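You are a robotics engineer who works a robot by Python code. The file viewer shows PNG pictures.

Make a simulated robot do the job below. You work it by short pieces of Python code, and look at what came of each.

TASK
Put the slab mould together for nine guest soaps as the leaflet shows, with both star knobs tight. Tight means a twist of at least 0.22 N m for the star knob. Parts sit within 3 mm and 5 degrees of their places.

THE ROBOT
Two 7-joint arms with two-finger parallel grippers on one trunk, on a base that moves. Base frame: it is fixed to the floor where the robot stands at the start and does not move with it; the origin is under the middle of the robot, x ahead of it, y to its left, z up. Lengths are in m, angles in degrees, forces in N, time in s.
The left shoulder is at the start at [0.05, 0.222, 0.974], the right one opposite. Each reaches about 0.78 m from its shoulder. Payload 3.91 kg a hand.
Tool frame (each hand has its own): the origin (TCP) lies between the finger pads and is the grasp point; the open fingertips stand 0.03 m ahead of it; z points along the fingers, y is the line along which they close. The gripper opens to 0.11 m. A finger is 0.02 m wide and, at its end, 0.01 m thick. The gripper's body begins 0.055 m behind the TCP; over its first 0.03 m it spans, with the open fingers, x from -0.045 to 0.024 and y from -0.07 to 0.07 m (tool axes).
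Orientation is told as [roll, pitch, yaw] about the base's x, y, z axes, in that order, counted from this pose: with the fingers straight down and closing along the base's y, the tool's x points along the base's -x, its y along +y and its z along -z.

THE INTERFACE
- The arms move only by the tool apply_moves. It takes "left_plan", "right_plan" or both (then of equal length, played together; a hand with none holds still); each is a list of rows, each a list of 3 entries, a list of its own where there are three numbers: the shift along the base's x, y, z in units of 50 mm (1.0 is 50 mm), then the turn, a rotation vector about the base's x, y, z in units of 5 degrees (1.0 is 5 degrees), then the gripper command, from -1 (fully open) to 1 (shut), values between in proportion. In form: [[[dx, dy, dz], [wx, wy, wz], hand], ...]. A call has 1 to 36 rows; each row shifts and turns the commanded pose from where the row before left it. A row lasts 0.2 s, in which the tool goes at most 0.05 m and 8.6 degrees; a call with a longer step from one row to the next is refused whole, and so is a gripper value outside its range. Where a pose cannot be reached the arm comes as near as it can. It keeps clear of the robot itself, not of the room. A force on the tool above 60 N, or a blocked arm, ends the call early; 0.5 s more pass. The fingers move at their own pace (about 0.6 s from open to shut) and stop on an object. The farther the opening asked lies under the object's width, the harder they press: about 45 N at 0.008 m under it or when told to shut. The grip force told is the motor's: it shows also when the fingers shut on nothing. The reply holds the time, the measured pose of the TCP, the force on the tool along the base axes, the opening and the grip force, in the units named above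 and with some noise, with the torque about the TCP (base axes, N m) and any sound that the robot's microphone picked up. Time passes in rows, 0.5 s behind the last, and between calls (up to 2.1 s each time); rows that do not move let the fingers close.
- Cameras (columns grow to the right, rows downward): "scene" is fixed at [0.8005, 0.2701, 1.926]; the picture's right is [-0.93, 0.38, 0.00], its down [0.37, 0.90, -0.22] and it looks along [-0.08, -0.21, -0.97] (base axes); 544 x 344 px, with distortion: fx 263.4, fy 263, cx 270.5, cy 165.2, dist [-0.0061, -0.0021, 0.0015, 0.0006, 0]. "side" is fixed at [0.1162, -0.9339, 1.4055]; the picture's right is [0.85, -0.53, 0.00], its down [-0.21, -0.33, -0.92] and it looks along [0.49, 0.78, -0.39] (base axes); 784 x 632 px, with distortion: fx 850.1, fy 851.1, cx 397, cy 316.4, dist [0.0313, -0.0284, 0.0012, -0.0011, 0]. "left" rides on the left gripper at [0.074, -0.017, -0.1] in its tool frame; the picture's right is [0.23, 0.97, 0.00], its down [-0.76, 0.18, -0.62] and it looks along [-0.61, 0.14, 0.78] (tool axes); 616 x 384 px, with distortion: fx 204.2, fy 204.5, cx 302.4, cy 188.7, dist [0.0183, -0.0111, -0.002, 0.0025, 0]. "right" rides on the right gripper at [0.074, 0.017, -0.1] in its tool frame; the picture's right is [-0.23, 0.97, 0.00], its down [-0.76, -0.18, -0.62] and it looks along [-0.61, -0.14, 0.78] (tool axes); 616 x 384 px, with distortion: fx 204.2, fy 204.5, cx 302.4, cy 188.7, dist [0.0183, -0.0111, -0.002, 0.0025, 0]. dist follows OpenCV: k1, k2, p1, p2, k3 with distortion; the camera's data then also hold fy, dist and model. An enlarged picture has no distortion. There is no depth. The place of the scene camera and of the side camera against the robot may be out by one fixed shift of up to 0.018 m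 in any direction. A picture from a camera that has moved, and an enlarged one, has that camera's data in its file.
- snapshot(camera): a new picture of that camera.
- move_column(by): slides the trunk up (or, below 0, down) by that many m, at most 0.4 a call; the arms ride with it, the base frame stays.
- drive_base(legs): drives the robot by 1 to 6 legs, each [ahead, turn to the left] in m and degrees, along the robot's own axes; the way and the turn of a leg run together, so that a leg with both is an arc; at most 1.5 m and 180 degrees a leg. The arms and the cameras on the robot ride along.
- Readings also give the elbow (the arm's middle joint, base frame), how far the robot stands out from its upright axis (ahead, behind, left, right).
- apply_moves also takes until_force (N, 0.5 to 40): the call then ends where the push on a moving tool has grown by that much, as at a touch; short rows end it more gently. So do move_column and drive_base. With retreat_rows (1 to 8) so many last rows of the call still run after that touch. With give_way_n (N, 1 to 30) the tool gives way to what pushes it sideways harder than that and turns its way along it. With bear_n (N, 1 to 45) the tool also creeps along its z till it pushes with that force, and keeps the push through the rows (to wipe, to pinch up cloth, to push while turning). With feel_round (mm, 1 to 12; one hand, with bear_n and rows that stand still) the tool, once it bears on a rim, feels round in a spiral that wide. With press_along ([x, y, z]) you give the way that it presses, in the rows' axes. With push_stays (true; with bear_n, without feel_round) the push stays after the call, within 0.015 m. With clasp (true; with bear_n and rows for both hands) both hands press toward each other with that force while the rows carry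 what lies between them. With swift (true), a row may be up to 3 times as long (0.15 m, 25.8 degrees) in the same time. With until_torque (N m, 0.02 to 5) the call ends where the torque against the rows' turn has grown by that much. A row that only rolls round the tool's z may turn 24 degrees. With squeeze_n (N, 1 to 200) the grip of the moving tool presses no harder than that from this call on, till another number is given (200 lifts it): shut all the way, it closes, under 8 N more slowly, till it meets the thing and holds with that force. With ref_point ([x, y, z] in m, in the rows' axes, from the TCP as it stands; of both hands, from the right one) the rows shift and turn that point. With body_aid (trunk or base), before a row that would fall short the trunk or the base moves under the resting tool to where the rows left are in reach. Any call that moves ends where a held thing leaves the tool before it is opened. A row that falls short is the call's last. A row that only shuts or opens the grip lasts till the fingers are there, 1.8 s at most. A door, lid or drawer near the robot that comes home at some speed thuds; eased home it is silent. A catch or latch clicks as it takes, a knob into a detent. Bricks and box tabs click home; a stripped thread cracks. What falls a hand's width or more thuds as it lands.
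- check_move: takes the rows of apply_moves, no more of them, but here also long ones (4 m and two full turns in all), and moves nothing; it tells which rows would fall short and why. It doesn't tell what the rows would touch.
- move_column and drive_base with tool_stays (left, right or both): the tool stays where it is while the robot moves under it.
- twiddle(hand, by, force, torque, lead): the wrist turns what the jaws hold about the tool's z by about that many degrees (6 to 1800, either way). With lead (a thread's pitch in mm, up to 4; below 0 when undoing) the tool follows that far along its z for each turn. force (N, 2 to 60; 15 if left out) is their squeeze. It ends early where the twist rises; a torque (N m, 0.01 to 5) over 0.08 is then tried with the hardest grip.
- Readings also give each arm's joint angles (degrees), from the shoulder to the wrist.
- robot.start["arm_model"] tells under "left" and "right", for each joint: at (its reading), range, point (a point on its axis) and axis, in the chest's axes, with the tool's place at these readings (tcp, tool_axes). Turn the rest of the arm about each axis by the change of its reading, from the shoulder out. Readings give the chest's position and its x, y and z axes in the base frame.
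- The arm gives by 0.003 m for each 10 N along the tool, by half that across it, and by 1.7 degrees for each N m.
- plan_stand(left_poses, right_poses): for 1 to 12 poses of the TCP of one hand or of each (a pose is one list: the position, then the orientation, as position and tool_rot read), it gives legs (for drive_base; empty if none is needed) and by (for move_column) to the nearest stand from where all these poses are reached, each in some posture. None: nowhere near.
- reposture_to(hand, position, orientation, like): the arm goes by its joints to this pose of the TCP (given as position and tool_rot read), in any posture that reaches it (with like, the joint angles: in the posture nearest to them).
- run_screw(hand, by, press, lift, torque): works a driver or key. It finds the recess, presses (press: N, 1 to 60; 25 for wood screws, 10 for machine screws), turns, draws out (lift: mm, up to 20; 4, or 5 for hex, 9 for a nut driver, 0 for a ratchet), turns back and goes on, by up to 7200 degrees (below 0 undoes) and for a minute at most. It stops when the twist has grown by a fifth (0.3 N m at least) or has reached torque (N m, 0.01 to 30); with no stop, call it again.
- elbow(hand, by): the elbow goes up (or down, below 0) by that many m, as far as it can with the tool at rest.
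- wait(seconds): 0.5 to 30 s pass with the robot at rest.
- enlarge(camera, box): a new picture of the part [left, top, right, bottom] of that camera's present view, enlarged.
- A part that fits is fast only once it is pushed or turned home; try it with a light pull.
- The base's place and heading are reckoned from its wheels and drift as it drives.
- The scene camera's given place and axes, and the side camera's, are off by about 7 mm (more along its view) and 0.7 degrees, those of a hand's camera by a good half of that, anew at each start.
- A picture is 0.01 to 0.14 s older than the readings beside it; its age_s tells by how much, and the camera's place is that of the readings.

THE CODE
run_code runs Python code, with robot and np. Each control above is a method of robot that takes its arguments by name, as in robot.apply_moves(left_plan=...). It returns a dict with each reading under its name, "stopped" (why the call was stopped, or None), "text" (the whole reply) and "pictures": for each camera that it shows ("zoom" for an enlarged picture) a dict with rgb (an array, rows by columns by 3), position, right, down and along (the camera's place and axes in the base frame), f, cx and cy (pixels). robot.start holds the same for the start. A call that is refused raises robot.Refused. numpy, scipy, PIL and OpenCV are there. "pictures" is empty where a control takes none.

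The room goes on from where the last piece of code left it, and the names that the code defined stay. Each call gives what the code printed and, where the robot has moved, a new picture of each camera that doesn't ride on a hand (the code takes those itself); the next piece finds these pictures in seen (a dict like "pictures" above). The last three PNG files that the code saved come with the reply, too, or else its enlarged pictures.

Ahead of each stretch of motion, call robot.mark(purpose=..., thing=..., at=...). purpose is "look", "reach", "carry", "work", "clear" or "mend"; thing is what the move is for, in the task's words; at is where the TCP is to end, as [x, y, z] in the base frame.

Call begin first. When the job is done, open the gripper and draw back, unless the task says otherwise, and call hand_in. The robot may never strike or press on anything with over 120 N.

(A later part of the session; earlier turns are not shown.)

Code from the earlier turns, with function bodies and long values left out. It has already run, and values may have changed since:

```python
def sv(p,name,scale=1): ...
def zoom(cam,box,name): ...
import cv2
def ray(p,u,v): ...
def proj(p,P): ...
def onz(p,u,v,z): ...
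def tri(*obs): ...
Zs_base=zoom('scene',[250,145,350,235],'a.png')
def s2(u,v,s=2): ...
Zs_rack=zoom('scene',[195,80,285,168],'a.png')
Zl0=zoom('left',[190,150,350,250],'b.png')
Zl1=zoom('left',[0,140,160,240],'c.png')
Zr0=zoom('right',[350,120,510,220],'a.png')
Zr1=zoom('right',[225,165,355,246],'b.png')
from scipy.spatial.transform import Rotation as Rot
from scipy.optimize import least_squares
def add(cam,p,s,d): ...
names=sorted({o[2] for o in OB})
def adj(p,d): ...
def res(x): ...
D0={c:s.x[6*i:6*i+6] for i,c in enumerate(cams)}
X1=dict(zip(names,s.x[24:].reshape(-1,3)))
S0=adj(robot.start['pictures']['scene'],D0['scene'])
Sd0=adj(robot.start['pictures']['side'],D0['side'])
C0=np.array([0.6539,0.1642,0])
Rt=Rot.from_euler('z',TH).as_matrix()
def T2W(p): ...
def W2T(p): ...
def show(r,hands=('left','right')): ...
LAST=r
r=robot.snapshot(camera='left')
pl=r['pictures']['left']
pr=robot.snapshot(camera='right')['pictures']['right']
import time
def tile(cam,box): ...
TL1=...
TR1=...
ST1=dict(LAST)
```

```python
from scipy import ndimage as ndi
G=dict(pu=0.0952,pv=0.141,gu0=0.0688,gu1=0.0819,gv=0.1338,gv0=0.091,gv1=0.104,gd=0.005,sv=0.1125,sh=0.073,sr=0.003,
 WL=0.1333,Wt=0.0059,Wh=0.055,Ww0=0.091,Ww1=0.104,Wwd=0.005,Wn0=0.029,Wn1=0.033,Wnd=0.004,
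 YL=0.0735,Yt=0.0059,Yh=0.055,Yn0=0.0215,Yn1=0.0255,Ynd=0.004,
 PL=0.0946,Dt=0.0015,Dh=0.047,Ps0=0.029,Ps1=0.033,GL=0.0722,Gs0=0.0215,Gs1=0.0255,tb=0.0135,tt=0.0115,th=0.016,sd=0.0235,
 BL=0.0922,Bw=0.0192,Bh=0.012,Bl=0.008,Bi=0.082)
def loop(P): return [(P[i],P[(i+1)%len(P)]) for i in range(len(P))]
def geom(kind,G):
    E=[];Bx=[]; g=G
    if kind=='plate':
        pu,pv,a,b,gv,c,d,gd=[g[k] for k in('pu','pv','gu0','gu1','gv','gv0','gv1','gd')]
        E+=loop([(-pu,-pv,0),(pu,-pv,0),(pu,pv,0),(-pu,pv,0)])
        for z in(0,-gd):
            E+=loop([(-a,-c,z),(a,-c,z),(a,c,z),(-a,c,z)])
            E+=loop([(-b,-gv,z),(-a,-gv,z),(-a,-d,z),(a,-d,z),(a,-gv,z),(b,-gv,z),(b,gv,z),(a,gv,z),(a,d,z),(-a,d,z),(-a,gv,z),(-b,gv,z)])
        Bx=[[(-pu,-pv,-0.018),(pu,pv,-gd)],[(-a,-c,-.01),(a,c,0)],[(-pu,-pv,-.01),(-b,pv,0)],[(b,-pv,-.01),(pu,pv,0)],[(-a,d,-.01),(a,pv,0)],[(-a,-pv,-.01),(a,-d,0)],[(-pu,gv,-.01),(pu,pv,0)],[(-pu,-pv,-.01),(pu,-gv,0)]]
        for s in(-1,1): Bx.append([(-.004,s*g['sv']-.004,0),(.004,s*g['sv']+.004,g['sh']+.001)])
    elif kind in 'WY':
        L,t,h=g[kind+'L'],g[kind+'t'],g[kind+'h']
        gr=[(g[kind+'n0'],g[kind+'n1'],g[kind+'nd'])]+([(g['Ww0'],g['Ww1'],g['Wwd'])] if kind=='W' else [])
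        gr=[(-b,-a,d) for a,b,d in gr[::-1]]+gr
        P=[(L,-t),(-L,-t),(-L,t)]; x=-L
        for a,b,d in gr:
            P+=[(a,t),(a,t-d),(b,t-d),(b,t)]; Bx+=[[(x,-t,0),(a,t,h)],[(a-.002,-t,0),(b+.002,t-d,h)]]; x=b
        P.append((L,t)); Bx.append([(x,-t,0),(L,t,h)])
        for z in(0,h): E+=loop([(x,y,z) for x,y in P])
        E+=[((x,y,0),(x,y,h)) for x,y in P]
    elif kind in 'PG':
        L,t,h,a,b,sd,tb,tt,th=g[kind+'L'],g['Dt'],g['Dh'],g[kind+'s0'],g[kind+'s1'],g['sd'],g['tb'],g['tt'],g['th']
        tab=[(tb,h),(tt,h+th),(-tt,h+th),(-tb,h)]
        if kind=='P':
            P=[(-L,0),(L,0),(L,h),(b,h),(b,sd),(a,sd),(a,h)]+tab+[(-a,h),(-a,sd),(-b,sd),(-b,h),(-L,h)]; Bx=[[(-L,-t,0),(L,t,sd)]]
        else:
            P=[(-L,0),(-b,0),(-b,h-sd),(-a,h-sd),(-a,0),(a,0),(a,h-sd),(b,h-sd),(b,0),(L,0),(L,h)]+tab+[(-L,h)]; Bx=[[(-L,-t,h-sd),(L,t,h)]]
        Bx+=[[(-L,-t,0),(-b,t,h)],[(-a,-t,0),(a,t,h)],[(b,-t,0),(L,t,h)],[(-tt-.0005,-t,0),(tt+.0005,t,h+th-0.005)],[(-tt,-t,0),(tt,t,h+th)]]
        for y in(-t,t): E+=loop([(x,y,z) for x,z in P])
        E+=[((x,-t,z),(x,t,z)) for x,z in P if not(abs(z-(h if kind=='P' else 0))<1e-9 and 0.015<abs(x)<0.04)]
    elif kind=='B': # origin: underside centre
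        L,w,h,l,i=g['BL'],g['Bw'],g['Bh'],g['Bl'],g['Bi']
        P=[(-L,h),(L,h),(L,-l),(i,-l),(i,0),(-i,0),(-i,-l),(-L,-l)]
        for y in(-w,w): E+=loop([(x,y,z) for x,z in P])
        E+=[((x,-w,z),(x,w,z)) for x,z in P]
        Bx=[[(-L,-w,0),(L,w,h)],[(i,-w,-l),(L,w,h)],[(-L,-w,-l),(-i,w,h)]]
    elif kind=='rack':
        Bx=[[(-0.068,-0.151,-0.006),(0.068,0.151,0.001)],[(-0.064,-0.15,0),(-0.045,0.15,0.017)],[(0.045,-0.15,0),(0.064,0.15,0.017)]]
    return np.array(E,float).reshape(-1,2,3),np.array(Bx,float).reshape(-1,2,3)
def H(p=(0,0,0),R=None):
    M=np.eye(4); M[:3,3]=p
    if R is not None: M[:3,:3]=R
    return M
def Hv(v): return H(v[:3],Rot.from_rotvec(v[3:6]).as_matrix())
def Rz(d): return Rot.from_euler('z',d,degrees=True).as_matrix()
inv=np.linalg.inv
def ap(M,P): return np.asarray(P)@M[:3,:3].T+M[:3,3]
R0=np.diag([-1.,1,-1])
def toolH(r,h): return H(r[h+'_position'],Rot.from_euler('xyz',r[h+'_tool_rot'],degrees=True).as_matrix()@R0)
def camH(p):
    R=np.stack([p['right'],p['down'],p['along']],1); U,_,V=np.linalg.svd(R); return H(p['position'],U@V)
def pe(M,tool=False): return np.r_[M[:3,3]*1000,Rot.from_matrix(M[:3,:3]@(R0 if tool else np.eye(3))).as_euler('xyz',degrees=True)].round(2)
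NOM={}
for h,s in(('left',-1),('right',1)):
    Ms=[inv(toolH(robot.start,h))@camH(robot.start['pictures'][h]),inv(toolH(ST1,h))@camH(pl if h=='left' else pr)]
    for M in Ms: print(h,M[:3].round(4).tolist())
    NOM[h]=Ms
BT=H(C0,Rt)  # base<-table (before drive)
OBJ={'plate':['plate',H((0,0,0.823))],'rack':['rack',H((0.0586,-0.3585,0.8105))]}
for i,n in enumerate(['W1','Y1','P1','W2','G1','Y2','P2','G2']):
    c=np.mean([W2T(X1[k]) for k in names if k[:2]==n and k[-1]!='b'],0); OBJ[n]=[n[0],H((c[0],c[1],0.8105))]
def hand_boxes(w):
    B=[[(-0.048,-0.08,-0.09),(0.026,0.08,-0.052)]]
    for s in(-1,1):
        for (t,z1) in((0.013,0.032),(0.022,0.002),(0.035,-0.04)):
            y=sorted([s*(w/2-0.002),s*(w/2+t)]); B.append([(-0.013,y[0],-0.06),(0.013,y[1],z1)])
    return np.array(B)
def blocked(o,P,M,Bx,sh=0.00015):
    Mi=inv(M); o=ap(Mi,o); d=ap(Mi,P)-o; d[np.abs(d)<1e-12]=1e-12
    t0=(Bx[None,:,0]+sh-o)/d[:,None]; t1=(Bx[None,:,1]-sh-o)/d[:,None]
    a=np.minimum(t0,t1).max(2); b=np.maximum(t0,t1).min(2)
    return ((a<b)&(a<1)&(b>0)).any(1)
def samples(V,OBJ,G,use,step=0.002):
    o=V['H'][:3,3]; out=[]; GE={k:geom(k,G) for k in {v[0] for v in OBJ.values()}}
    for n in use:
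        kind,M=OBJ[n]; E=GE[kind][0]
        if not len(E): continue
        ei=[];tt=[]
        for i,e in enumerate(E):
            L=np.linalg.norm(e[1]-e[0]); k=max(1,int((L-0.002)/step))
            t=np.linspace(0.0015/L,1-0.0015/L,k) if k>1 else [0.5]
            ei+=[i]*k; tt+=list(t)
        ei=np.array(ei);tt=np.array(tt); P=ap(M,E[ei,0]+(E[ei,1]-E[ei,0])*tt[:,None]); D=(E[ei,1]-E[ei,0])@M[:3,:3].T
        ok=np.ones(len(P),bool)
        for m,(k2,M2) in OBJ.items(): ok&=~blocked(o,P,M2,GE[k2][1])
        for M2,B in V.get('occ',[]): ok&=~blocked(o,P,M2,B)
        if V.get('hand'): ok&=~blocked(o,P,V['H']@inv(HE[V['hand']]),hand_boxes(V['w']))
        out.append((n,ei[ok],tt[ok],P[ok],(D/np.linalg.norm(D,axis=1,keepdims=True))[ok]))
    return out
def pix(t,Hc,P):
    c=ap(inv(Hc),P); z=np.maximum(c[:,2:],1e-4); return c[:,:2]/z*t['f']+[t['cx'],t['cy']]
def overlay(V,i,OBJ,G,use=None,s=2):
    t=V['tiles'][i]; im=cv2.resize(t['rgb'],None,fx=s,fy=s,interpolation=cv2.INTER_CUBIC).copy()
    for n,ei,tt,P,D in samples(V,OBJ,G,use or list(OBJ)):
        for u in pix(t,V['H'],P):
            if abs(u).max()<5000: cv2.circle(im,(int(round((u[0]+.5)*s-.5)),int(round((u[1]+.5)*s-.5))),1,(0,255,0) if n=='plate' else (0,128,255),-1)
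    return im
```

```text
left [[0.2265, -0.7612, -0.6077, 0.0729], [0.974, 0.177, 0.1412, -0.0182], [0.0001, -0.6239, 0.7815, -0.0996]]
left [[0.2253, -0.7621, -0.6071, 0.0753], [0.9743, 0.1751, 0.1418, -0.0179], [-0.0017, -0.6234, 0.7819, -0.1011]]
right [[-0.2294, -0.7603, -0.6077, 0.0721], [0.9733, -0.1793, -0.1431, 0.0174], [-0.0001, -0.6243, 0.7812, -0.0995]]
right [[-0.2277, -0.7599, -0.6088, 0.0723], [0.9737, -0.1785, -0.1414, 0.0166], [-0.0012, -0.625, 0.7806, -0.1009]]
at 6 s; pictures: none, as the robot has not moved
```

```python
HE={}
for h,s in(('left',-1),('right',1)):
    al=np.array([-0.608,-s*0.1415,0.7813]); al/=np.linalg.norm(al); ri=np.array([-s*0.2267,0.974,0]); ri-=al*(ri@al); ri/=np.linalg.norm(ri)
    HE[h]=H((0.074,s*0.017,-0.1),np.stack([ri,np.cross(al,ri),al],1))
HE0={k:v.copy() for k,v in HE.items()}
def asp(p,Hc):
    q=dict(p); q['position']=Hc[:3,3]; q['right'],q['down'],q['along']=Hc[:3,0],Hc[:3,1],Hc[:3,2]; return q
def pnp(p,H0,pp,s=2):
    f=lambda x: np.concatenate([proj(asp(p,H0@Hv(x)),P)[0]-s2(*uv,s) for P,uv in pp])
    r=least_squares(f,np.zeros(6),x_scale=0.01); print('pnp rms',np.sqrt(np.mean(r.fun**2))); return H0@Hv(r.x)
XT={k:W2T(v) for k,v in X1.items()}
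Hl=pnp(pl,inv(BT)@camH(pl),[(XT[k],v) for k,v in dict(c_nearL=(697,43),c_farL=(622,293),c_farR=(307,222),knobR=(266,293),G2n=(91,33),scrN=(697,228),studR_top=(255,113),t1s=(822,295)).items()])
Hr=pnp(pr,inv(BT)@camH(pr),[(XT[k],v) for k,v in dict(c_nearR=(633,43),c_farR=(663,262),c_farL=(946,203),W1nR=(242,183),W2nR=(356,154),knobR=(623,337),scrN=(1020,103)).items()])
VW={'scene':dict(tiles=[Zs_base,Zs_rack],H=inv(BT)@camH(S0)),
'side':dict(tiles=[tile('side',b) for b in([215,290,345,396],[300,315,430,421],[395,355,525,461],[480,365,610,471],[430,420,560,526],[540,400,670,506],[490,440,620,546])],H=inv(BT)@camH(Sd0)),
'l0':dict(tiles=[Zl0,Zl1],H=inv(BT)@camH(adj(Zl0,D0['left'])),hand='left',w=0.11),
'r0':dict(tiles=[Zr0,Zr1],H=inv(BT)@camH(adj(Zr0,D0['right'])),hand='right',w=0.11),
'l1':dict(tiles=TL1[:6],H=Hl,hand='left',w=0.11),'r1':dict(tiles=TR1,H=Hr,hand='right',w=0.11)}
def match(V,OBJ,G,use,rng,thr=2.5,step=0.002):
    S=samples(V,OBJ,G,use,step); out=[]
    if not S: return out
    nn=np.concatenate([[s[0]]*len(s[1]) for s in S]); ei=np.concatenate([s[1] for s in S]); tt=np.concatenate([s[2] for s in S]); P=np.concatenate([s[3] for s in S]); D=np.concatenate([s[4] for s in S])
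    for t in V['tiles']:
        im=t['rgb'].astype(np.float32); h,w=im.shape[:2]
        u=pix(t,V['H'],P); d=pix(t,V['H'],P+D*0.001)-u; dl=np.linalg.norm(d,axis=1)
        ok=(u[:,0]>rng+4)&(u[:,0]<w-rng-5)&(u[:,1]>rng+4)&(u[:,1]<h-rng-5)&(dl>0.3)
        I=np.where(ok)[0]
        if len(I)<1: continue
        u=u[I]; d=d[I]/dl[I,None]; n=np.stack([-d[:,1],d[:,0]],1)
        # drop samples with another parallel model edge too near
        du=u[None]-u[:,None]; dn=np.abs((du*n[:,None]).sum(2)); dt=np.abs((du*d[:,None]).sum(2))
        same=(nn[I][None]==nn[I][:,None])&(ei[I][None]==ei[I][:,None])
        amb=((dn<2.6)&(dt<dl[I,None]*step*600+1)&~same).any(1)
        ss=np.arange(-rng-3,rng+3.01,0.25); prof=0
        for k in(-2,-1,0,1,2):
            q=(u[:,None]+n[:,None]*ss[None,:,None]+d[:,None]*k*np.minimum(1,dl[I]/2)[:,None,None]).astype(np.float32)
            prof=prof+cv2.remap(im,q[...,0],q[...,1],cv2.INTER_LINEAR)/5
        g=np.linalg.norm(ndi.gaussian_filter1d(prof,2.4,axis=1,order=1),axis=2)*4
        pk=(g[:,1:-1]>g[:,:-2])&(g[:,1:-1]>=g[:,2:])&(g[:,1:-1]>thr)&(np.abs(ss[1:-1])<=rng)
        sc=np.where(pk,np.sqrt(g[:,1:-1])*np.exp(-0.5*(ss[1:-1]/(0.8*rng))**2),0); j=sc.argmax(1)+1; good=(sc.max(1)>0)&~amb
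        a=np.arange(len(I)); den=g[a,j-1]-2*g[a,j]+g[a,j+1]; off=ss[j]+0.25*0.5*(g[a,j-1]-g[a,j+1])/np.where(abs(den)<1e-9,-1,den)
        m=((u+n*off[:,None])-[t['cx'],t['cy']])/t['f']
        out.append((nn[I][good],ei[I][good],tt[I][good],m[good],n[good]*t['f']))
    if not out: return []
    nn,ei,tt,m,n=[np.concatenate(x) for x in zip(*out)]
    return [(k,ei[nn==k].astype(int),tt[nn==k],m[nn==k],n[nn==k]) for k in use if (nn==k).any()]
def fit(VS,OBJ,G,use,freeV=(),freeO={},freeG=(),rngs=(6,4,2.5,2),verbose=True,step=0.002,pri=(0.01,0.03)):
    for rng in rngs:
        MT={k:match(V,V.get('OBJ',OBJ),G,[u for u in use if u in V.get('OBJ',OBJ)],rng,step=step) for k,V in VS.items()}
        def unpack(x):
            i=0;Hs={k:V['H'] for k,V in VS.items()};Os={k:v[1] for k,v in OBJ.items()};g=dict(G)
            for k in freeV: Hs[k]=Hs[k]@Hv(x[i:i+6]); i+=6
            for k,m in freeO.items():
                v=np.zeros(6); v[list(m)]=x[i:i+len(m)]; i+=len(m); Os[k]=Os[k]@Hv(v)
            for k in freeG: g[k]+=x[i]; i+=1
            return Hs,Os,g
        sg=np.array([s for k in freeV for s in [0.02]*3+[0.05]*3]+[pri[j//3] for m in freeO.values() for j in m]+[0.002]*len(freeG))
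        def res(x,parts=False):
            Hs,Os,g=unpack(x); GE={}; r={}
            for k,ms in MT.items():
                Hi=inv(Hs[k])
                for o,ei,tt,m,n in ms:
                    kd=OBJ[o][0]
                    if kd not in GE: GE[kd]=geom(kd,g)[0]
                    E=GE[kd]; c=ap(Hi@Os[o],E[ei,0]+(E[ei,1]-E[ei,0])*tt[:,None]); r[k,o]=((c[:,:2]/c[:,2:]-m)*n).sum(1)
            return r if parts else np.concatenate(list(r.values())+[x/sg])
        s=least_squares(res,np.zeros(len(sg)),x_scale=0.001,loss='cauchy',f_scale=max(0.35,rng/6),max_nfev=25)
        rr=res(s.x,True); Hs,Os,g=unpack(s.x)
        for k in freeV: VS[k]['H']=Hs[k]
        for k in freeO: OBJ[k][1]=Os[k]
        G.update(g)
    if verbose:
        for k in VS: print(k,' '.join('%s:%d/%.2f'%(o,len(r),np.median(abs(r))) for (kk,o),r in rr.items() if kk==k))
    return np.sqrt(np.diag(inv(s.jac.T@s.jac)))*0.5
PARTS=['W1','Y1','P1','W2','G1','Y2','P2','G2']
t0=time.time()
fit(VW,OBJ,G,['plate']+PARTS,freeV=['l1','r1'],rngs=(6,4,3))
print(time.time()-t0)
sv(overlay(VW['l1'],0,OBJ,G),'a.png');sv(overlay(VW['r1'],1,OBJ,G),'b.png');sv(overlay(VW['side'],4,OBJ,G),'c.png')
```

```text
pnp rms 0.5548859864827211
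pnp rms 0.42182522738312395
scene plate:880/0.27 W1:358/0.26 Y1:184/0.25 P1:49/0.86 W2:381/0.50 G1:52/0.44 Y2:176/0.60 P2:215/0.66 G2:202/0.69
side plate:2007/0.99 W1:763/0.47 Y1:508/0.32 P1:580/0.73 W2:578/0.84 G1:287/1.15 Y2:349/0.33 P2:343/0.82 G2:251/0.92
l0 plate:595/0.59 W1:77/0.19 W2:34/0.20
r0 plate:359/0.56 W1:103/0.20 Y1:6/0.32 P1:38/1.84 W2:107/0.38 G1:13/1.88 Y2:20/0.27 P2:44/1.37 G2:26/1.76
l1 plate:1319/0.17 W2:150/1.78 G1:87/0.05 Y2:311/0.47 P2:306/0.20 G2:342/0.52
r1 plate:1398/0.28 W1:459/0.27 Y1:390/0.33 P1:222/0.52 W2:918/0.53 G1:649/0.89 Y2:649/0.18 P2:454/0.43 G2:305/0.59
10.24287462234497
at 6 s; pictures: a.png, b.png, c.png
```

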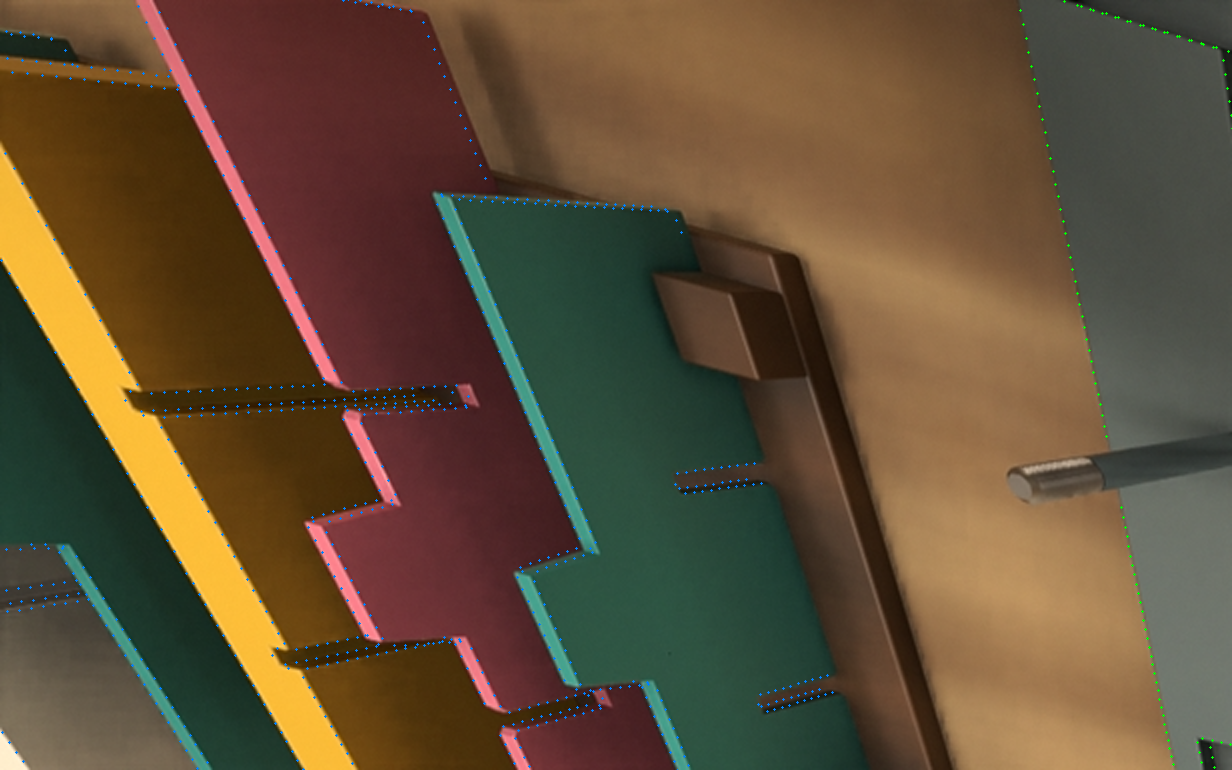

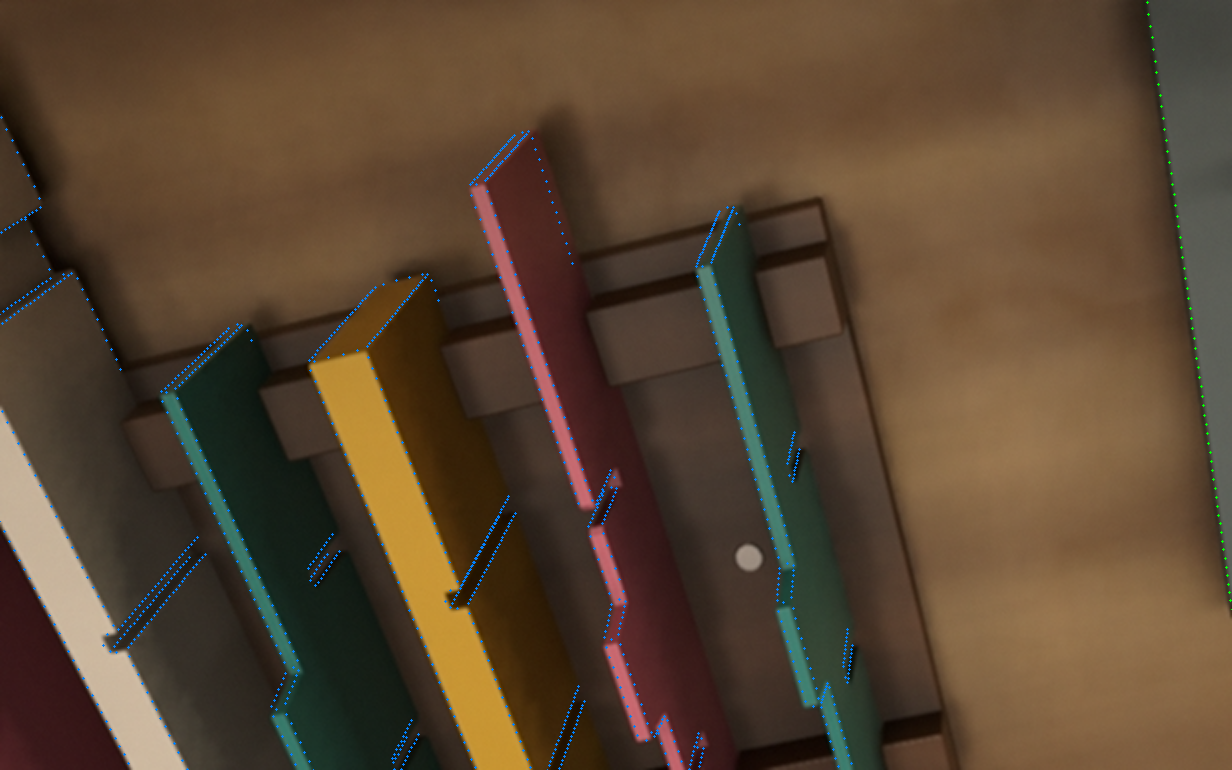

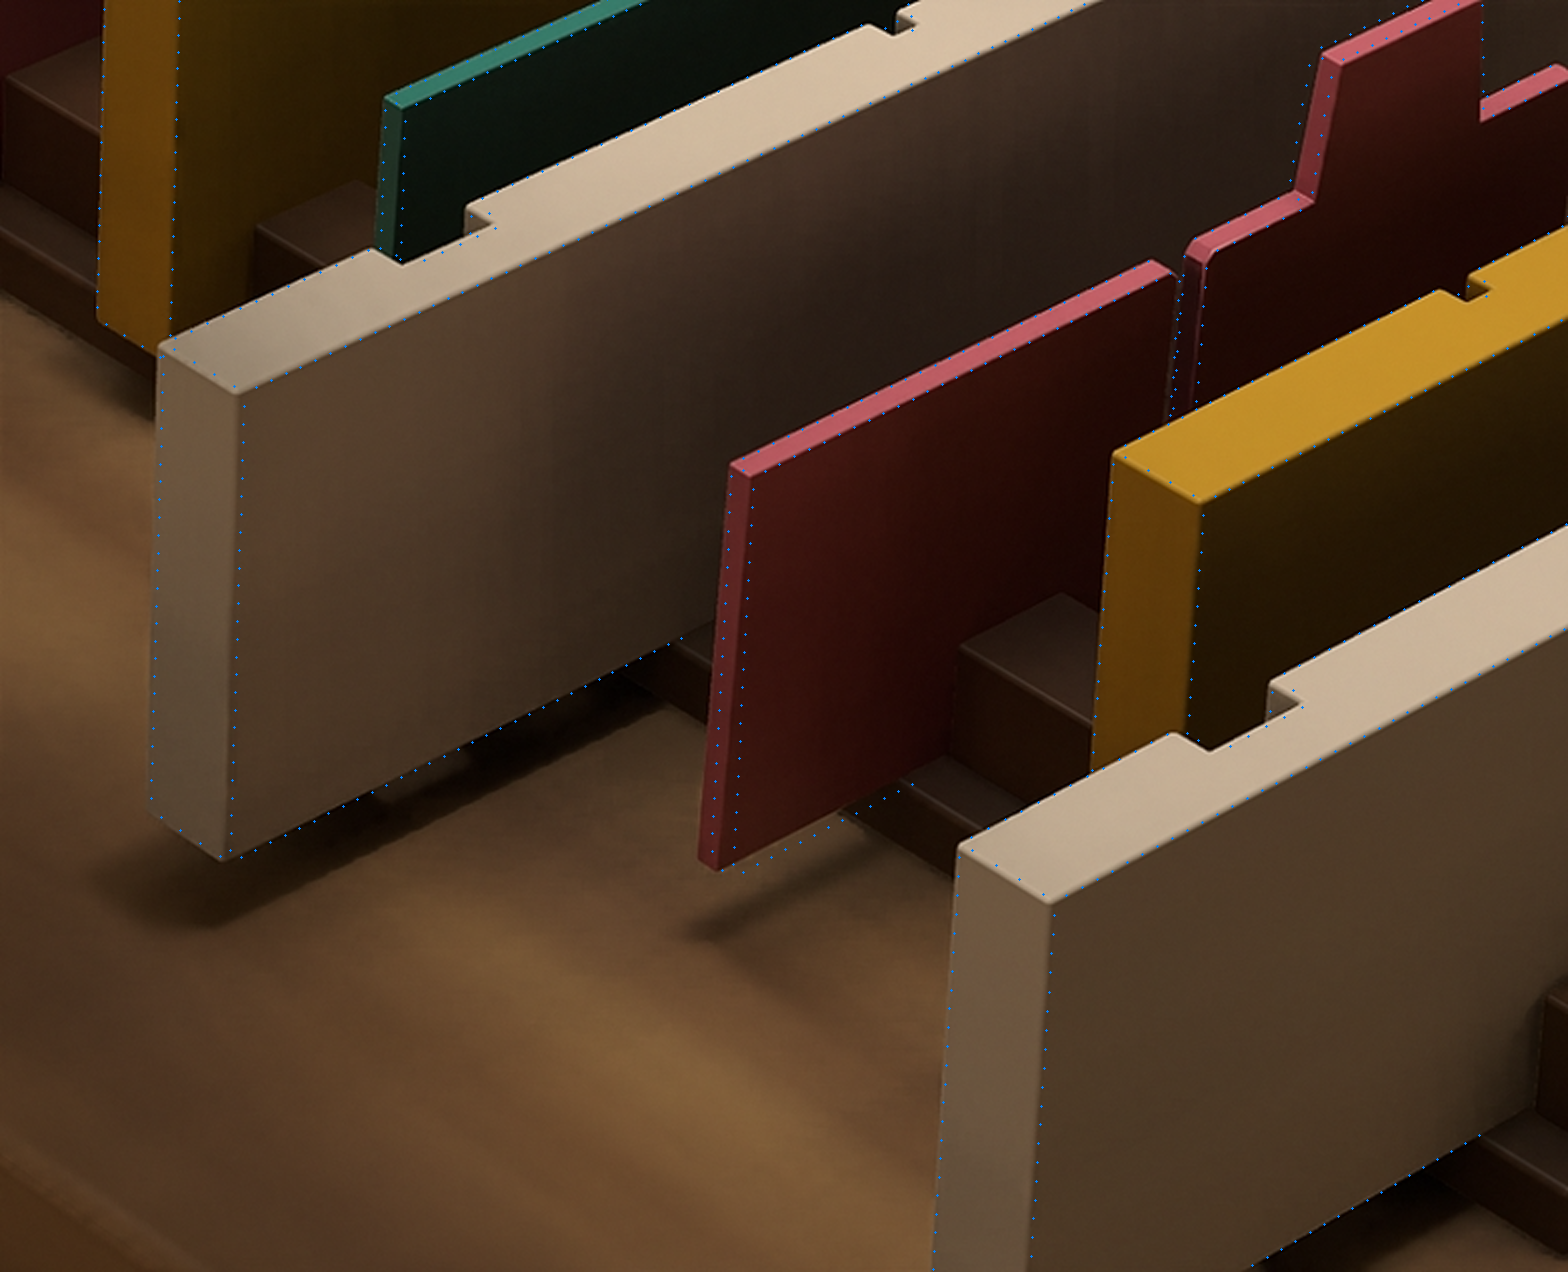

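```python
for n in PARTS:
    if n[0] in 'PG':
        M=OBJ[n][1]; OBJ[n][1]=M@H((0,0,0.047))@Hv([0,0,0,np.radians(1.8),0,0])@H((0,0,-0.047))
t0=time.time()
fit(VW,OBJ,G,['plate']+PARTS,freeV=list(VW),freeO={n:(0,1,2,3,5) for n in PARTS},rngs=(4,2.5),step=0.003)
print(time.time()-t0)
for n in PARTS: print(n,pe(OBJ[n][1]))
```

```text
scene plate:580/0.23 W1:234/0.08 Y1:123/0.08 P1:34/0.21 W2:242/0.06 G1:27/0.08 Y2:110/0.04 P2:92/0.07 G2:111/0.08
side plate:1339/0.42 W1:516/0.29 Y1:334/0.20 P1:430/0.25 W2:415/0.28 G1:197/0.22 Y2:236/0.21 P2:254/0.08 G2:202/0.19
l0 plate:387/0.11 W1:50/0.24 W2:22/0.20
r0 plate:235/0.16 W1:57/0.29 Y1:3/0.06 P1:19/0.16 W2:62/0.22 G1:11/0.15 Y2:13/0.19 P2:30/0.26 G2:18/0.45
l1 plate:876/0.15 W2:101/0.33 G1:60/0.12 Y2:216/0.14 P2:204/0.22 G2:225/0.27
r1 plate:1005/0.29 W1:310/0.29 Y1:251/0.23 P1:131/0.27 W2:574/0.25 G1:392/0.20 Y2:408/0.19 P2:274/0.15 G2:191/0.14
11.10174012184143
W1 [  57.64 -484.95  810.56    0.11    0.     -0.16]
Y1 [  57.72 -448.77  810.52   -0.25   -0.     -0.18]
P1 [  57.84 -412.07  810.76    2.01    0.01   -0.22]
W2 [  58.98 -375.92  810.54   -0.06   -0.     -0.39]
G1 [  57.93 -339.07  810.79    2.02    0.01   -0.23]
Y2 [  58.15 -302.79  810.52   -0.19   -0.     -0.19]
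P2 [  58.25 -266.14  810.75    1.97    0.01   -0.22]
G2 [  58.24 -229.54  810.74    2.11    0.01   -0.24]
at 6 s; pictures: none, as the robot has not moved
```

```python
FG=[k for k in G if k not in('pv','sv','sh','sr') and k[0]!='B']
t0=time.time()
fit(VW,OBJ,G,['plate']+PARTS,freeV=list(VW),freeO={n:(0,1,2,3,5) for n in PARTS},freeG=FG,rngs=(2.5,2),step=0.003)
print(time.time()-t0)
for n in PARTS: print(n,pe(OBJ[n][1]))
print({k:round(v*1000,2) for k,v in G.items()})
for k,st,h in(('l0',robot.start,'left'),('r0',robot.start,'right'),('l1',ST1,'left'),('r1',ST1,'right')):
    print(k,'vis',pe(VW[k]['H']@inv(HE[h]),1),'kin',pe(inv(BT)@toolH(st,h),1))
```

```text
scene plate:585/0.23 W1:237/0.05 Y1:126/0.05 P1:34/0.23 W2:236/0.08 G1:27/0.08 Y2:114/0.08 P2:85/0.06 G2:95/0.06
side plate:1349/0.16 W1:516/0.13 Y1:335/0.17 P1:440/0.21 W2:413/0.16 G1:212/0.11 Y2:237/0.09 P2:263/0.07 G2:208/0.12
l0 plate:387/0.13 W1:50/0.21 W2:21/0.19
r0 plate:237/0.15 W1:58/0.19 Y1:3/0.17 P1:20/0.19 W2:81/0.19 G1:11/0.11 Y2:13/0.08 P2:30/0.22 G2:17/0.26
l1 plate:880/0.21 W2:101/0.15 G1:60/0.11 Y2:215/0.14 P2:210/0.14 G2:230/0.14
r1 plate:1007/0.27 W1:299/0.16 Y1:250/0.12 P1:131/0.22 W2:569/0.15 G1:404/0.14 Y2:404/0.10 P2:275/0.14 G2:200/0.13
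11.823758840560913
W1 [  57.45 -485.36  810.77    0.03    0.     -0.2 ]
Y1 [  57.57 -448.96  810.63   -0.14   -0.     -0.2 ]
P1 [  57.82 -412.36  810.67    1.97    0.01   -0.21]
W2 [  58.9  -376.09  810.76   -0.03   -0.     -0.39]
G1 [  57.99 -339.35  810.69    1.92    0.01   -0.24]
Y2 [  58.02 -302.83  810.64   -0.07   -0.     -0.22]
P2 [  58.23 -266.28  810.68    2.      0.01   -0.23]
G2 [  58.31 -229.7   810.67    2.09    0.01   -0.23]
{'pu': np.float64(95.69), 'pv': 141.0, 'gu0': np.float64(68.91), 'gu1': np.float64(82.05), 'gv': np.float64(133.76), 'gv0': np.float64(91.16), 'gv1': np.float64(104.15), 'gd': np.float64(5.47), 'sv': 112.5, 'sh': 73.0, 'sr': 3.0, 'WL': np.float64(133.0), 'Wt': np.float64(5.92), 'Wh': np.float64(54.78), 'Ww0': np.float64(91.2), 'Ww1': np.float64(103.99), 'Wwd': np.float64(4.41), 'Wn0': np.float64(29.11), 'Wn1': np.float64(33.05), 'Wnd': np.float64(3.4), 'YL': np.float64(73.24), 'Yt': np.float64(5.91), 'Yh': np.float64(54.92), 'Yn0': np.float64(21.7), 'Yn1': np.float64(25.66), 'Ynd': np.float64(3.44), 'PL': np.float64(94.66), 'Dt': np.float64(1.49), 'Dh': np.float64(47.12), 'Ps0': np.float64(29.02), 'Ps1': np.float64(33.17), 'GL': np.float64(72.39), 'Gs0': np.float64(21.58), 'Gs1': np.float64(25.8), 'tb': np.float64(12.71), 'tt': np.float64(10.79), 'th': np.float64(15.8), 'sd': np.float64(22.97), 'BL': 92.2, 'Bw': 19.2, 'Bh': 12.0, 'Bl': 8.0, 'Bi': 82.0}
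l0 vis [-292.25   64.63 1080.73   -0.27    0.18   -7.7 ] kin [-292.17   65.01 1082.4     0.      0.     -7.6 ]
r0 vis [-351.43 -206.34 1149.62   -0.     -0.2    -7.8 ] kin [-353.78 -205.42 1151.2     0.1     0.     -7.5 ]
l1 vis [  -4.53   99.87 1080.33   -0.26    0.13    0.71] kin [   1.47   99.48 1081.1     0.      0.      1.1 ]
r1 vis [ -22.84 -177.44 1149.32    0.     -0.15    0.68] kin [ -21.3  -177.04 1149.5     0.      0.1     0.9 ]
at 6 s; pictures: none, as the robot has not moved
```

```python
def draw_fingers(t,h,w,s=2,Hc=None):
    im=cv2.resize(t['rgb'],None,fx=s,fy=s,interpolation=cv2.INTER_CUBIC); im=np.clip(255*(im/255.)**0.6,0,255).astype(np.uint8).copy()
    for sg in(-1,1):
        for z in(0.03,0.02,0.01,0,-0.01,-0.02):
            for y in(0,0.005,0.01,0.015,0.02):
                for x in((0.01,-0.01) if y==0 else (0.01,)):
                    u=pix(t,HE[h],[[x,sg*(w/2+y),z]])[0]; cv2.circle(im,(int((u[0]+.5)*s),int((u[1]+.5)*s)),2,(255,0,0) if y==0 else (0,255,0),-1)
    return im
FR=[tile('right',b) for b in([150,150,280,231],[365,115,495,196])]
FL=[tile('left',b) for b in([110,120,240,201],[345,155,475,236])]
sv(draw_fingers(FR[0],'right',0.11),'a.png');sv(draw_fingers(FR[1],'right',0.11),'b.png')
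sv(tile('side',[190,20,430,220]),'c.png')
```

```text
at 6 s; pictures: a.png, b.png, c.png
```

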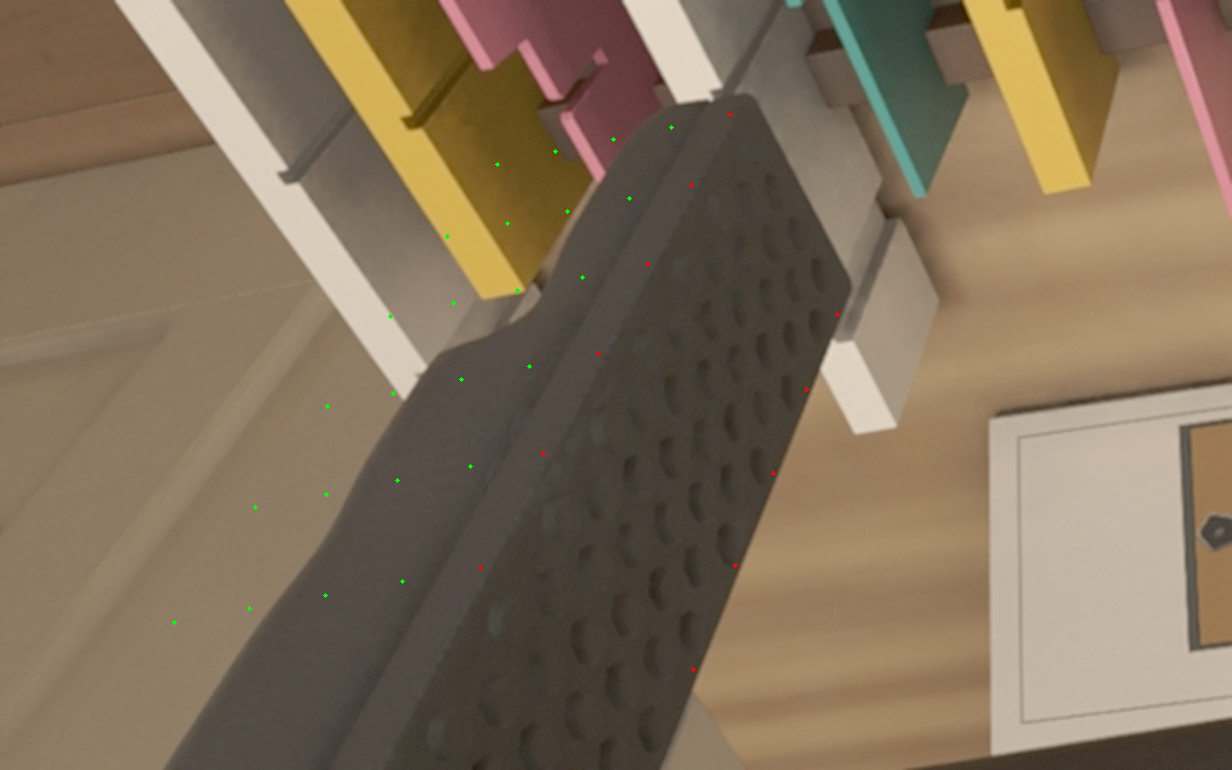

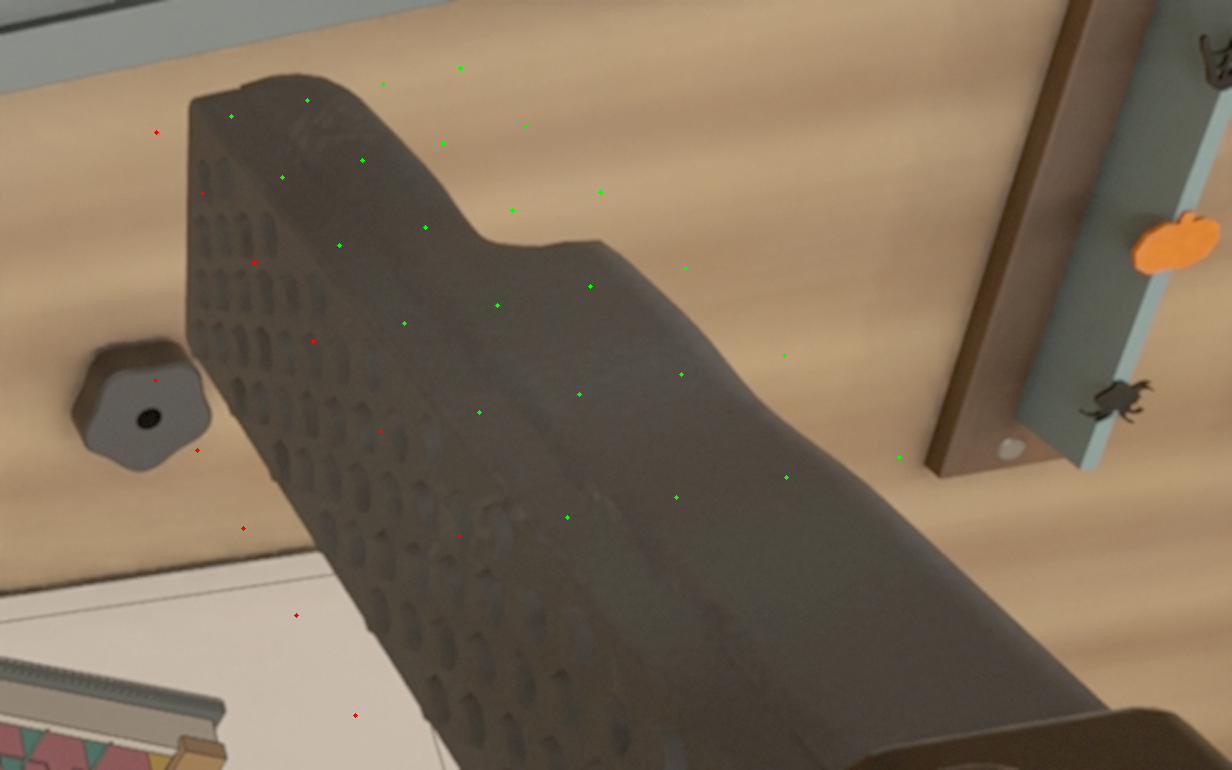

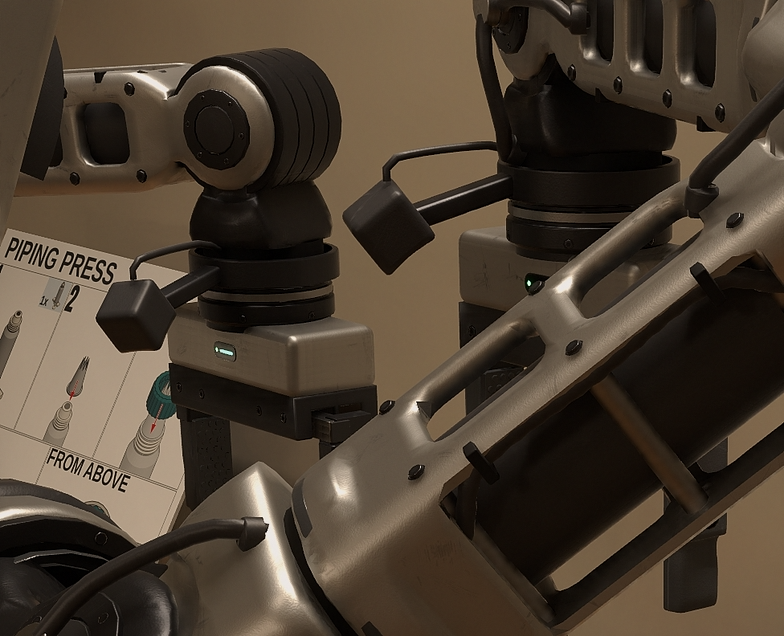

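```python
def calib_fingers(h,obs,lines,w,vs):
    def res(x):
        M=HE0[h]@Hv(x[:6]); r=[]
        for t,(sx,sy),uv in obs: r+=list((pix(t,M,[[sx*(0.01+x[6]),sy*(w/2+x[7]),0.03]])[0]-s2(*uv))/1.0)
        for t,(sx,sy),uv in lines:
            a,b=pix(t,M,[[sx*(0.01+x[6]),sy*(w/2+x[7]),z] for z in(0.03,-0.02)]); d=(b-a)/np.linalg.norm(b-a); q=np.array(s2(*uv))-a; r.append(d[0]*q[1]-d[1]*q[0])
        for k,st in vs: r+=list((pe(VW[k]['H']@inv(M),1)-pe(inv(BT)@toolH(st,h),1))[3:5]/0.1)
        return np.r_[r,x[:3]/0.003,x[3:6]/0.005,x[6:]/0.0005]
    s=least_squares(res,np.zeros(8),x_scale=0.001); print(s.fun.round(1),s.x[6:]); return HE0[h]@Hv(s.x[:6])
HE['right']=calib_fingers('right',[(FR[0],(1,-1),(750,93)),(FR[0],(-1,-1),(854,284)),(FR[1],(1,1),(189,99)),(FR[1],(-1,1),(185,342))],
 [(FR[0],(-1,-1),(820,372)),(FR[0],(-1,-1),(692,690)),(FR[1],(-1,1),(320,548)),(FR[1],(-1,1),(460,768))],0.11,[('r0',robot.start),('r1',ST1)])
print(HE['right'][:3,3],pe(HE['right']@inv(HE0['right'])))
print('vis',pe(VW['r1']['H']@inv(HE['right']),1),'kin',pe(inv(BT)@toolH(ST1,'right'),1))
print('vis',pe(VW['r0']['H']@inv(HE['right']),1),'kin',pe(inv(BT)@toolH(robot.start,'right'),1))
sv(draw_fingers(FL[0],'left',0.11),'a.png');sv(draw_fingers(FL[1],'left',0.11),'b.png')
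```

```text
[ 0.5 -0.6 -0.2  0.8 -0.   0.2  0.4 -0.3 -0.4  0.  -0.5  0.1 -1.6 -1.
 -0.6 -1.5 -0.6  0.7  0.3 -0.3 -0.2  0.7 -0.8  0.2] [-0.0004  0.0001]
[ 0.0724  0.0148 -0.1006] [-1.72 -2.34 -0.71 -0.06 -0.1   0.19]
vis [ -24.6  -175.12 1148.61   -0.06   -0.05    0.87] kin [ -21.3  -177.04 1149.5     0.      0.1     0.9 ]
vis [-352.83 -203.79 1148.9    -0.06   -0.1    -7.62] kin [-353.78 -205.42 1151.2     0.1     0.     -7.5 ]
at 6 s; pictures: a.png, b.png
```

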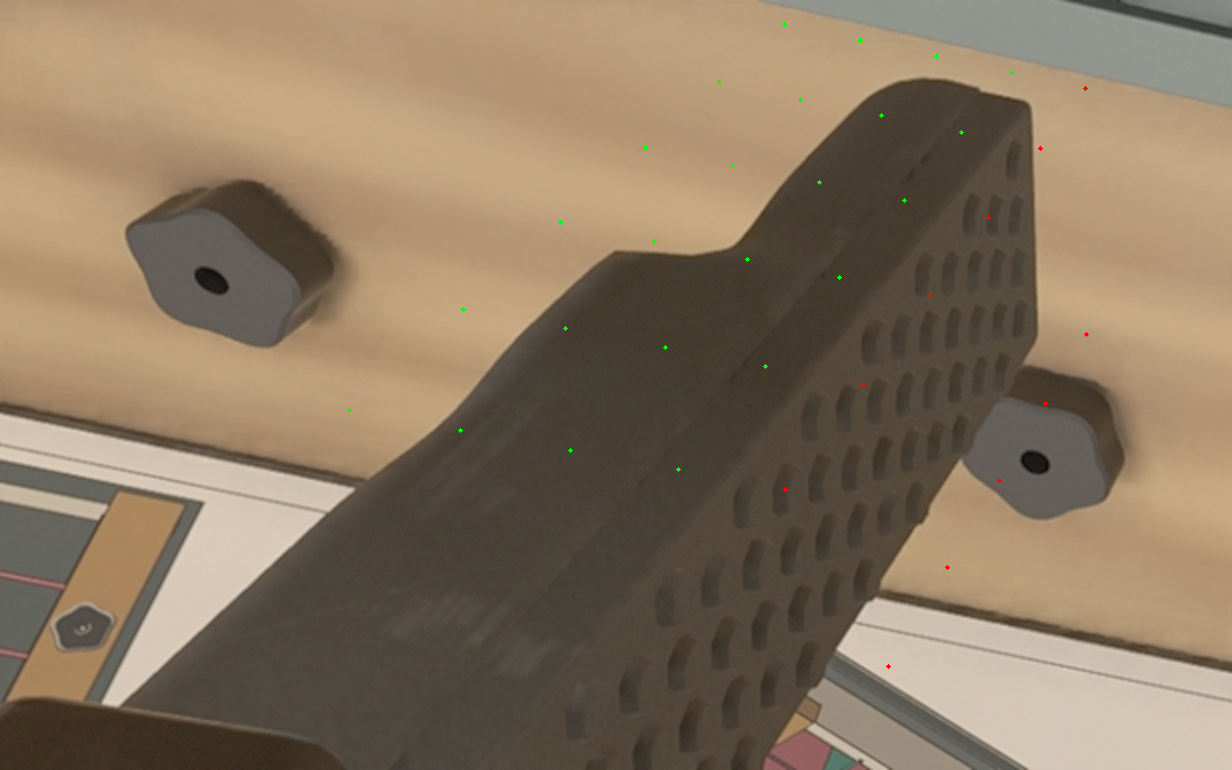

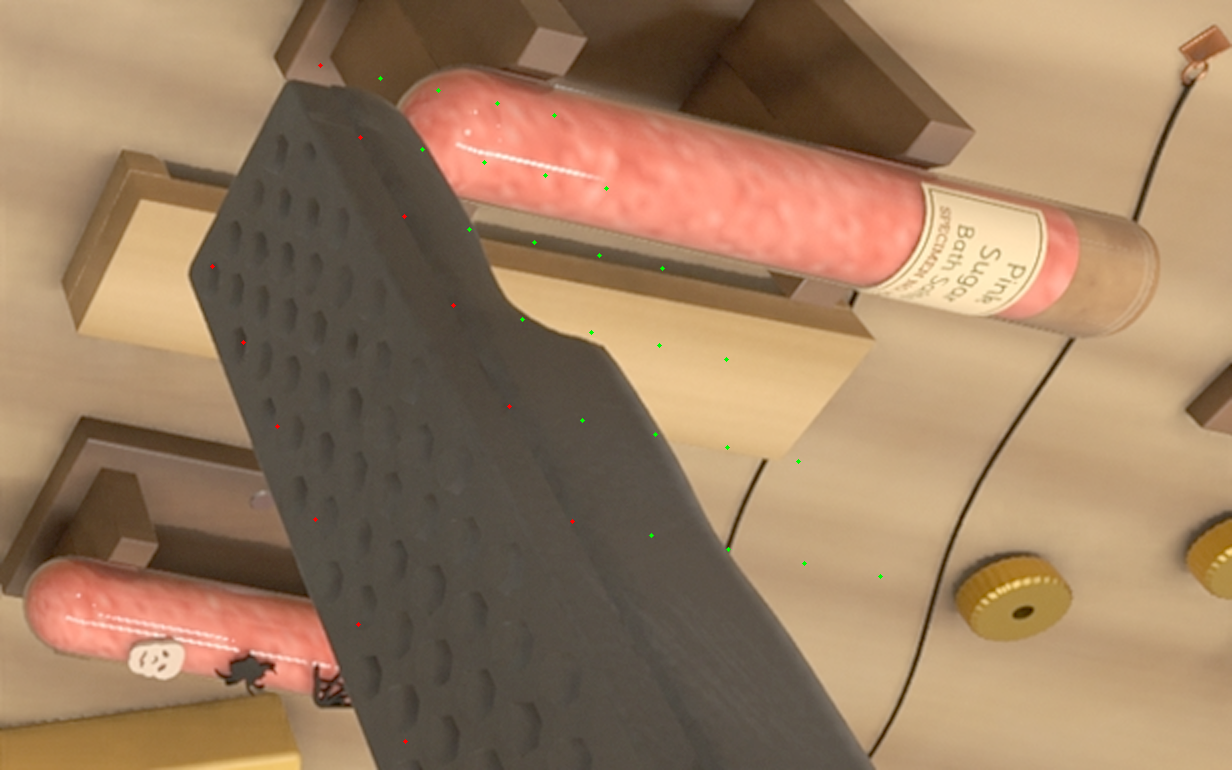

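```python
HE['left']=calib_fingers('left',[(FL[0],(1,-1),(1031,101)),(FL[0],(-1,-1),(1038,342)),(FL[1],(1,1),(286,80)),(FL[1],(-1,1),(188,274))],
 [(FL[0],(-1,-1),(985,420)),(FL[0],(-1,-1),(900,556)),(FL[1],(-1,1),(238,400)),(FL[1],(-1,1),(374,745))],0.11,[('l0',robot.start),('l1',ST1)])
print(HE['left'][:3,3],pe(HE['left']@inv(HE0['left'])))
print('vis',pe(VW['l1']['H']@inv(HE['left']),1),'kin',pe(inv(BT)@toolH(ST1,'left'),1))
print('vis',pe(VW['l0']['H']@inv(HE['left']),1),'kin',pe(inv(BT)@toolH(robot.start,'left'),1))
def q2H(q): return H(q[:3],Rot.from_euler('xyz',q[3:],degrees=True).as_matrix()@R0)
def H2q(M,near=0):
    e=Rot.from_matrix(M[:3,:3]@R0).as_euler('xyz',degrees=True); e[2]+=360*round((near-e[2])/360); return np.r_[M[:3,3],e]
CUR={'left':H2q(VW['l1']['H']@inv(HE['left'])),'right':H2q(VW['r1']['H']@inv(HE['right']))}
BT1=BT@H((0.0045,-0.0005,0.001),Rz(0.15))   # reckoned base <- table, after the drive
GRIP={'left':-1.0,'right':-1.0}
def gcmd(w): return float(np.clip(1-2*w/0.11,-1,1))
def dense(Q,blend=0.4):
    Q=[np.array(q,float) for q in Q]; out=[Q[0]]
    for i in range(1,len(Q)-1):
        b=blend[i-1] if isinstance(blend,list) else (blend,blend)
        a=Q[i]+(Q[i-1]-Q[i])*b[0]; c=Q[i]+(Q[i+1]-Q[i])*b[1]
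        out+=[(1-t)**2*a+2*t*(1-t)*Q[i]+t*t*c for t in np.linspace(0,1,25)]
    return np.array(out+[Q[-1]])
def timed(Q,blend=0.4,v=0.04,w=8.2,n=None):
    P=dense(Q,blend); d=np.diff(P,axis=0)
    s=np.r_[0,np.cumsum(np.maximum(np.maximum(np.linalg.norm(d[:,:3],axis=1)/v,np.linalg.norm(d[:,3:],axis=1)/w),1e-9))]
    def prof(n): 
        k=np.arange(n); return np.minimum(1,np.minimum((k+1)/2.6,(n-k)/2.9))
    m=1
    while prof(m).sum()<s[-1]: m+=1
    m=max(m,n or 0); p=np.cumsum(prof(m)); p=np.r_[0,p/p[-1]*s[-1]]
    return np.stack([np.interp(p,s,P[:,j]) for j in range(6)],1)
def torows(P,g):
    rows=[]; Rb=BT1[:3,:3]
    for i in range(1,len(P)):
        A,B=q2H(P[i-1]),q2H(P[i]); gi=g[min(i-1,len(g)-1)] if isinstance(g,(list,np.ndarray)) else g
        rows.append([[float(x) for x in Rb@(B[:3,3]-A[:3,3])/0.05],[float(x) for x in Rb@Rot.from_matrix(B[:3,:3]@A[:3,:3].T).as_rotvec(degrees=True)/5],float(gi)])
    return rows
def mark(purpose,thing,q): robot.mark(purpose=purpose,thing=thing,at=[round(float(x),4) for x in ap(BT1,np.array(q[:3],float))])
def Q(u,v,z,yaw,pitch=0,roll=0): return np.array([u,v,z,roll,pitch,yaw],float)
def chk(h,Qs):
    P=[CUR[h]]
    for q in Qs:
        k=int(abs(q[5]-P[-1][5])//60)+1; a=P[-1]; P+=[a+(q-a)*(j+1)/k for j in range(k)]
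    return robot.check_move(**{h+'_plan':torows(P,GRIP[h])})['text']
print(chk('right',[Q(.058,-.376,.92,0),Q(.058,-.376,.87,0),Q(.058,-.376,.97,0),Q(-.0755,0,.97,-90),Q(-.0755,0,.88,-90),Q(-.0755,0,.95,-90),Q(.058,-.485,.95,-180),Q(.058,-.485,.87,-180),Q(.058,-.485,.97,-180),Q(.0755,0,.97,-90),Q(.0755,0,.88,-90)]))
print(chk('right',[Q(.058,-.449,.92,0),Q(.058,-.449,.87,0),Q(.058,-.449,.97,0),Q(0,-.098,.97,0),Q(0,-.098,.88,0),Q(.058,-.303,.87,0),Q(0,.098,.97,-180),Q(0,.098,.88,-180)]))
print(chk('left',[Q(0.05,0.33,1.06,-90,-20),Q(.152,.35,.95,-90),Q(.152,.35,.84,-90),Q(.152,.35,.95,-90),Q(0,.1125,.95,0),Q(0,.1125,.9,0),Q(.247,.0755,.9,0,-10),Q(.247,.0755,.84,0,-10),Q(.2,.0755,.95,0,-10),Q(-.08,-.1125,.95,0,-10),Q(-.08,-.1125,.9,0,-10)]))
```

```text
[ 0.3  0.5 -0.4 -1.4  1.7  0.2 -0.2 -0.2  0.4 -0.  -0.5 -1.1 -3.3  1.5
 -3.2  0.9  0.9 -0.3  0.2  0.1  0.1  0.2 -0.8  1. ] [-0.0004  0.0005]
[ 0.0748 -0.0143 -0.0989] [ 0.87  2.75  1.11 -0.07  0.04  0.03]
vis [  -3.62   97.14 1081.45   -0.32    0.09    0.74] kin [   1.47   99.48 1081.1     0.      0.      1.1 ]
vis [-291.74   61.8  1081.85   -0.33    0.15   -7.67] kin [-292.17   65.01 1082.4     0.      0.     -7.6 ]
every row is in reach
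right hand would fall short: row 9, 10, 11 (row 9: the arm would meet the other arm; short by 0.005 m and 2.0 degrees; no clear posture reaches the last pose from here; it does with the base 0.1 m ahead and 0.0 to the left; it does with the tool turned by [24.0, -18.0, 0.0] degrees about the base axes; with body_aid the robot looks for a place from which the rows are in reach)
every row is in reach
at 6 s; pictures: scene, side
```

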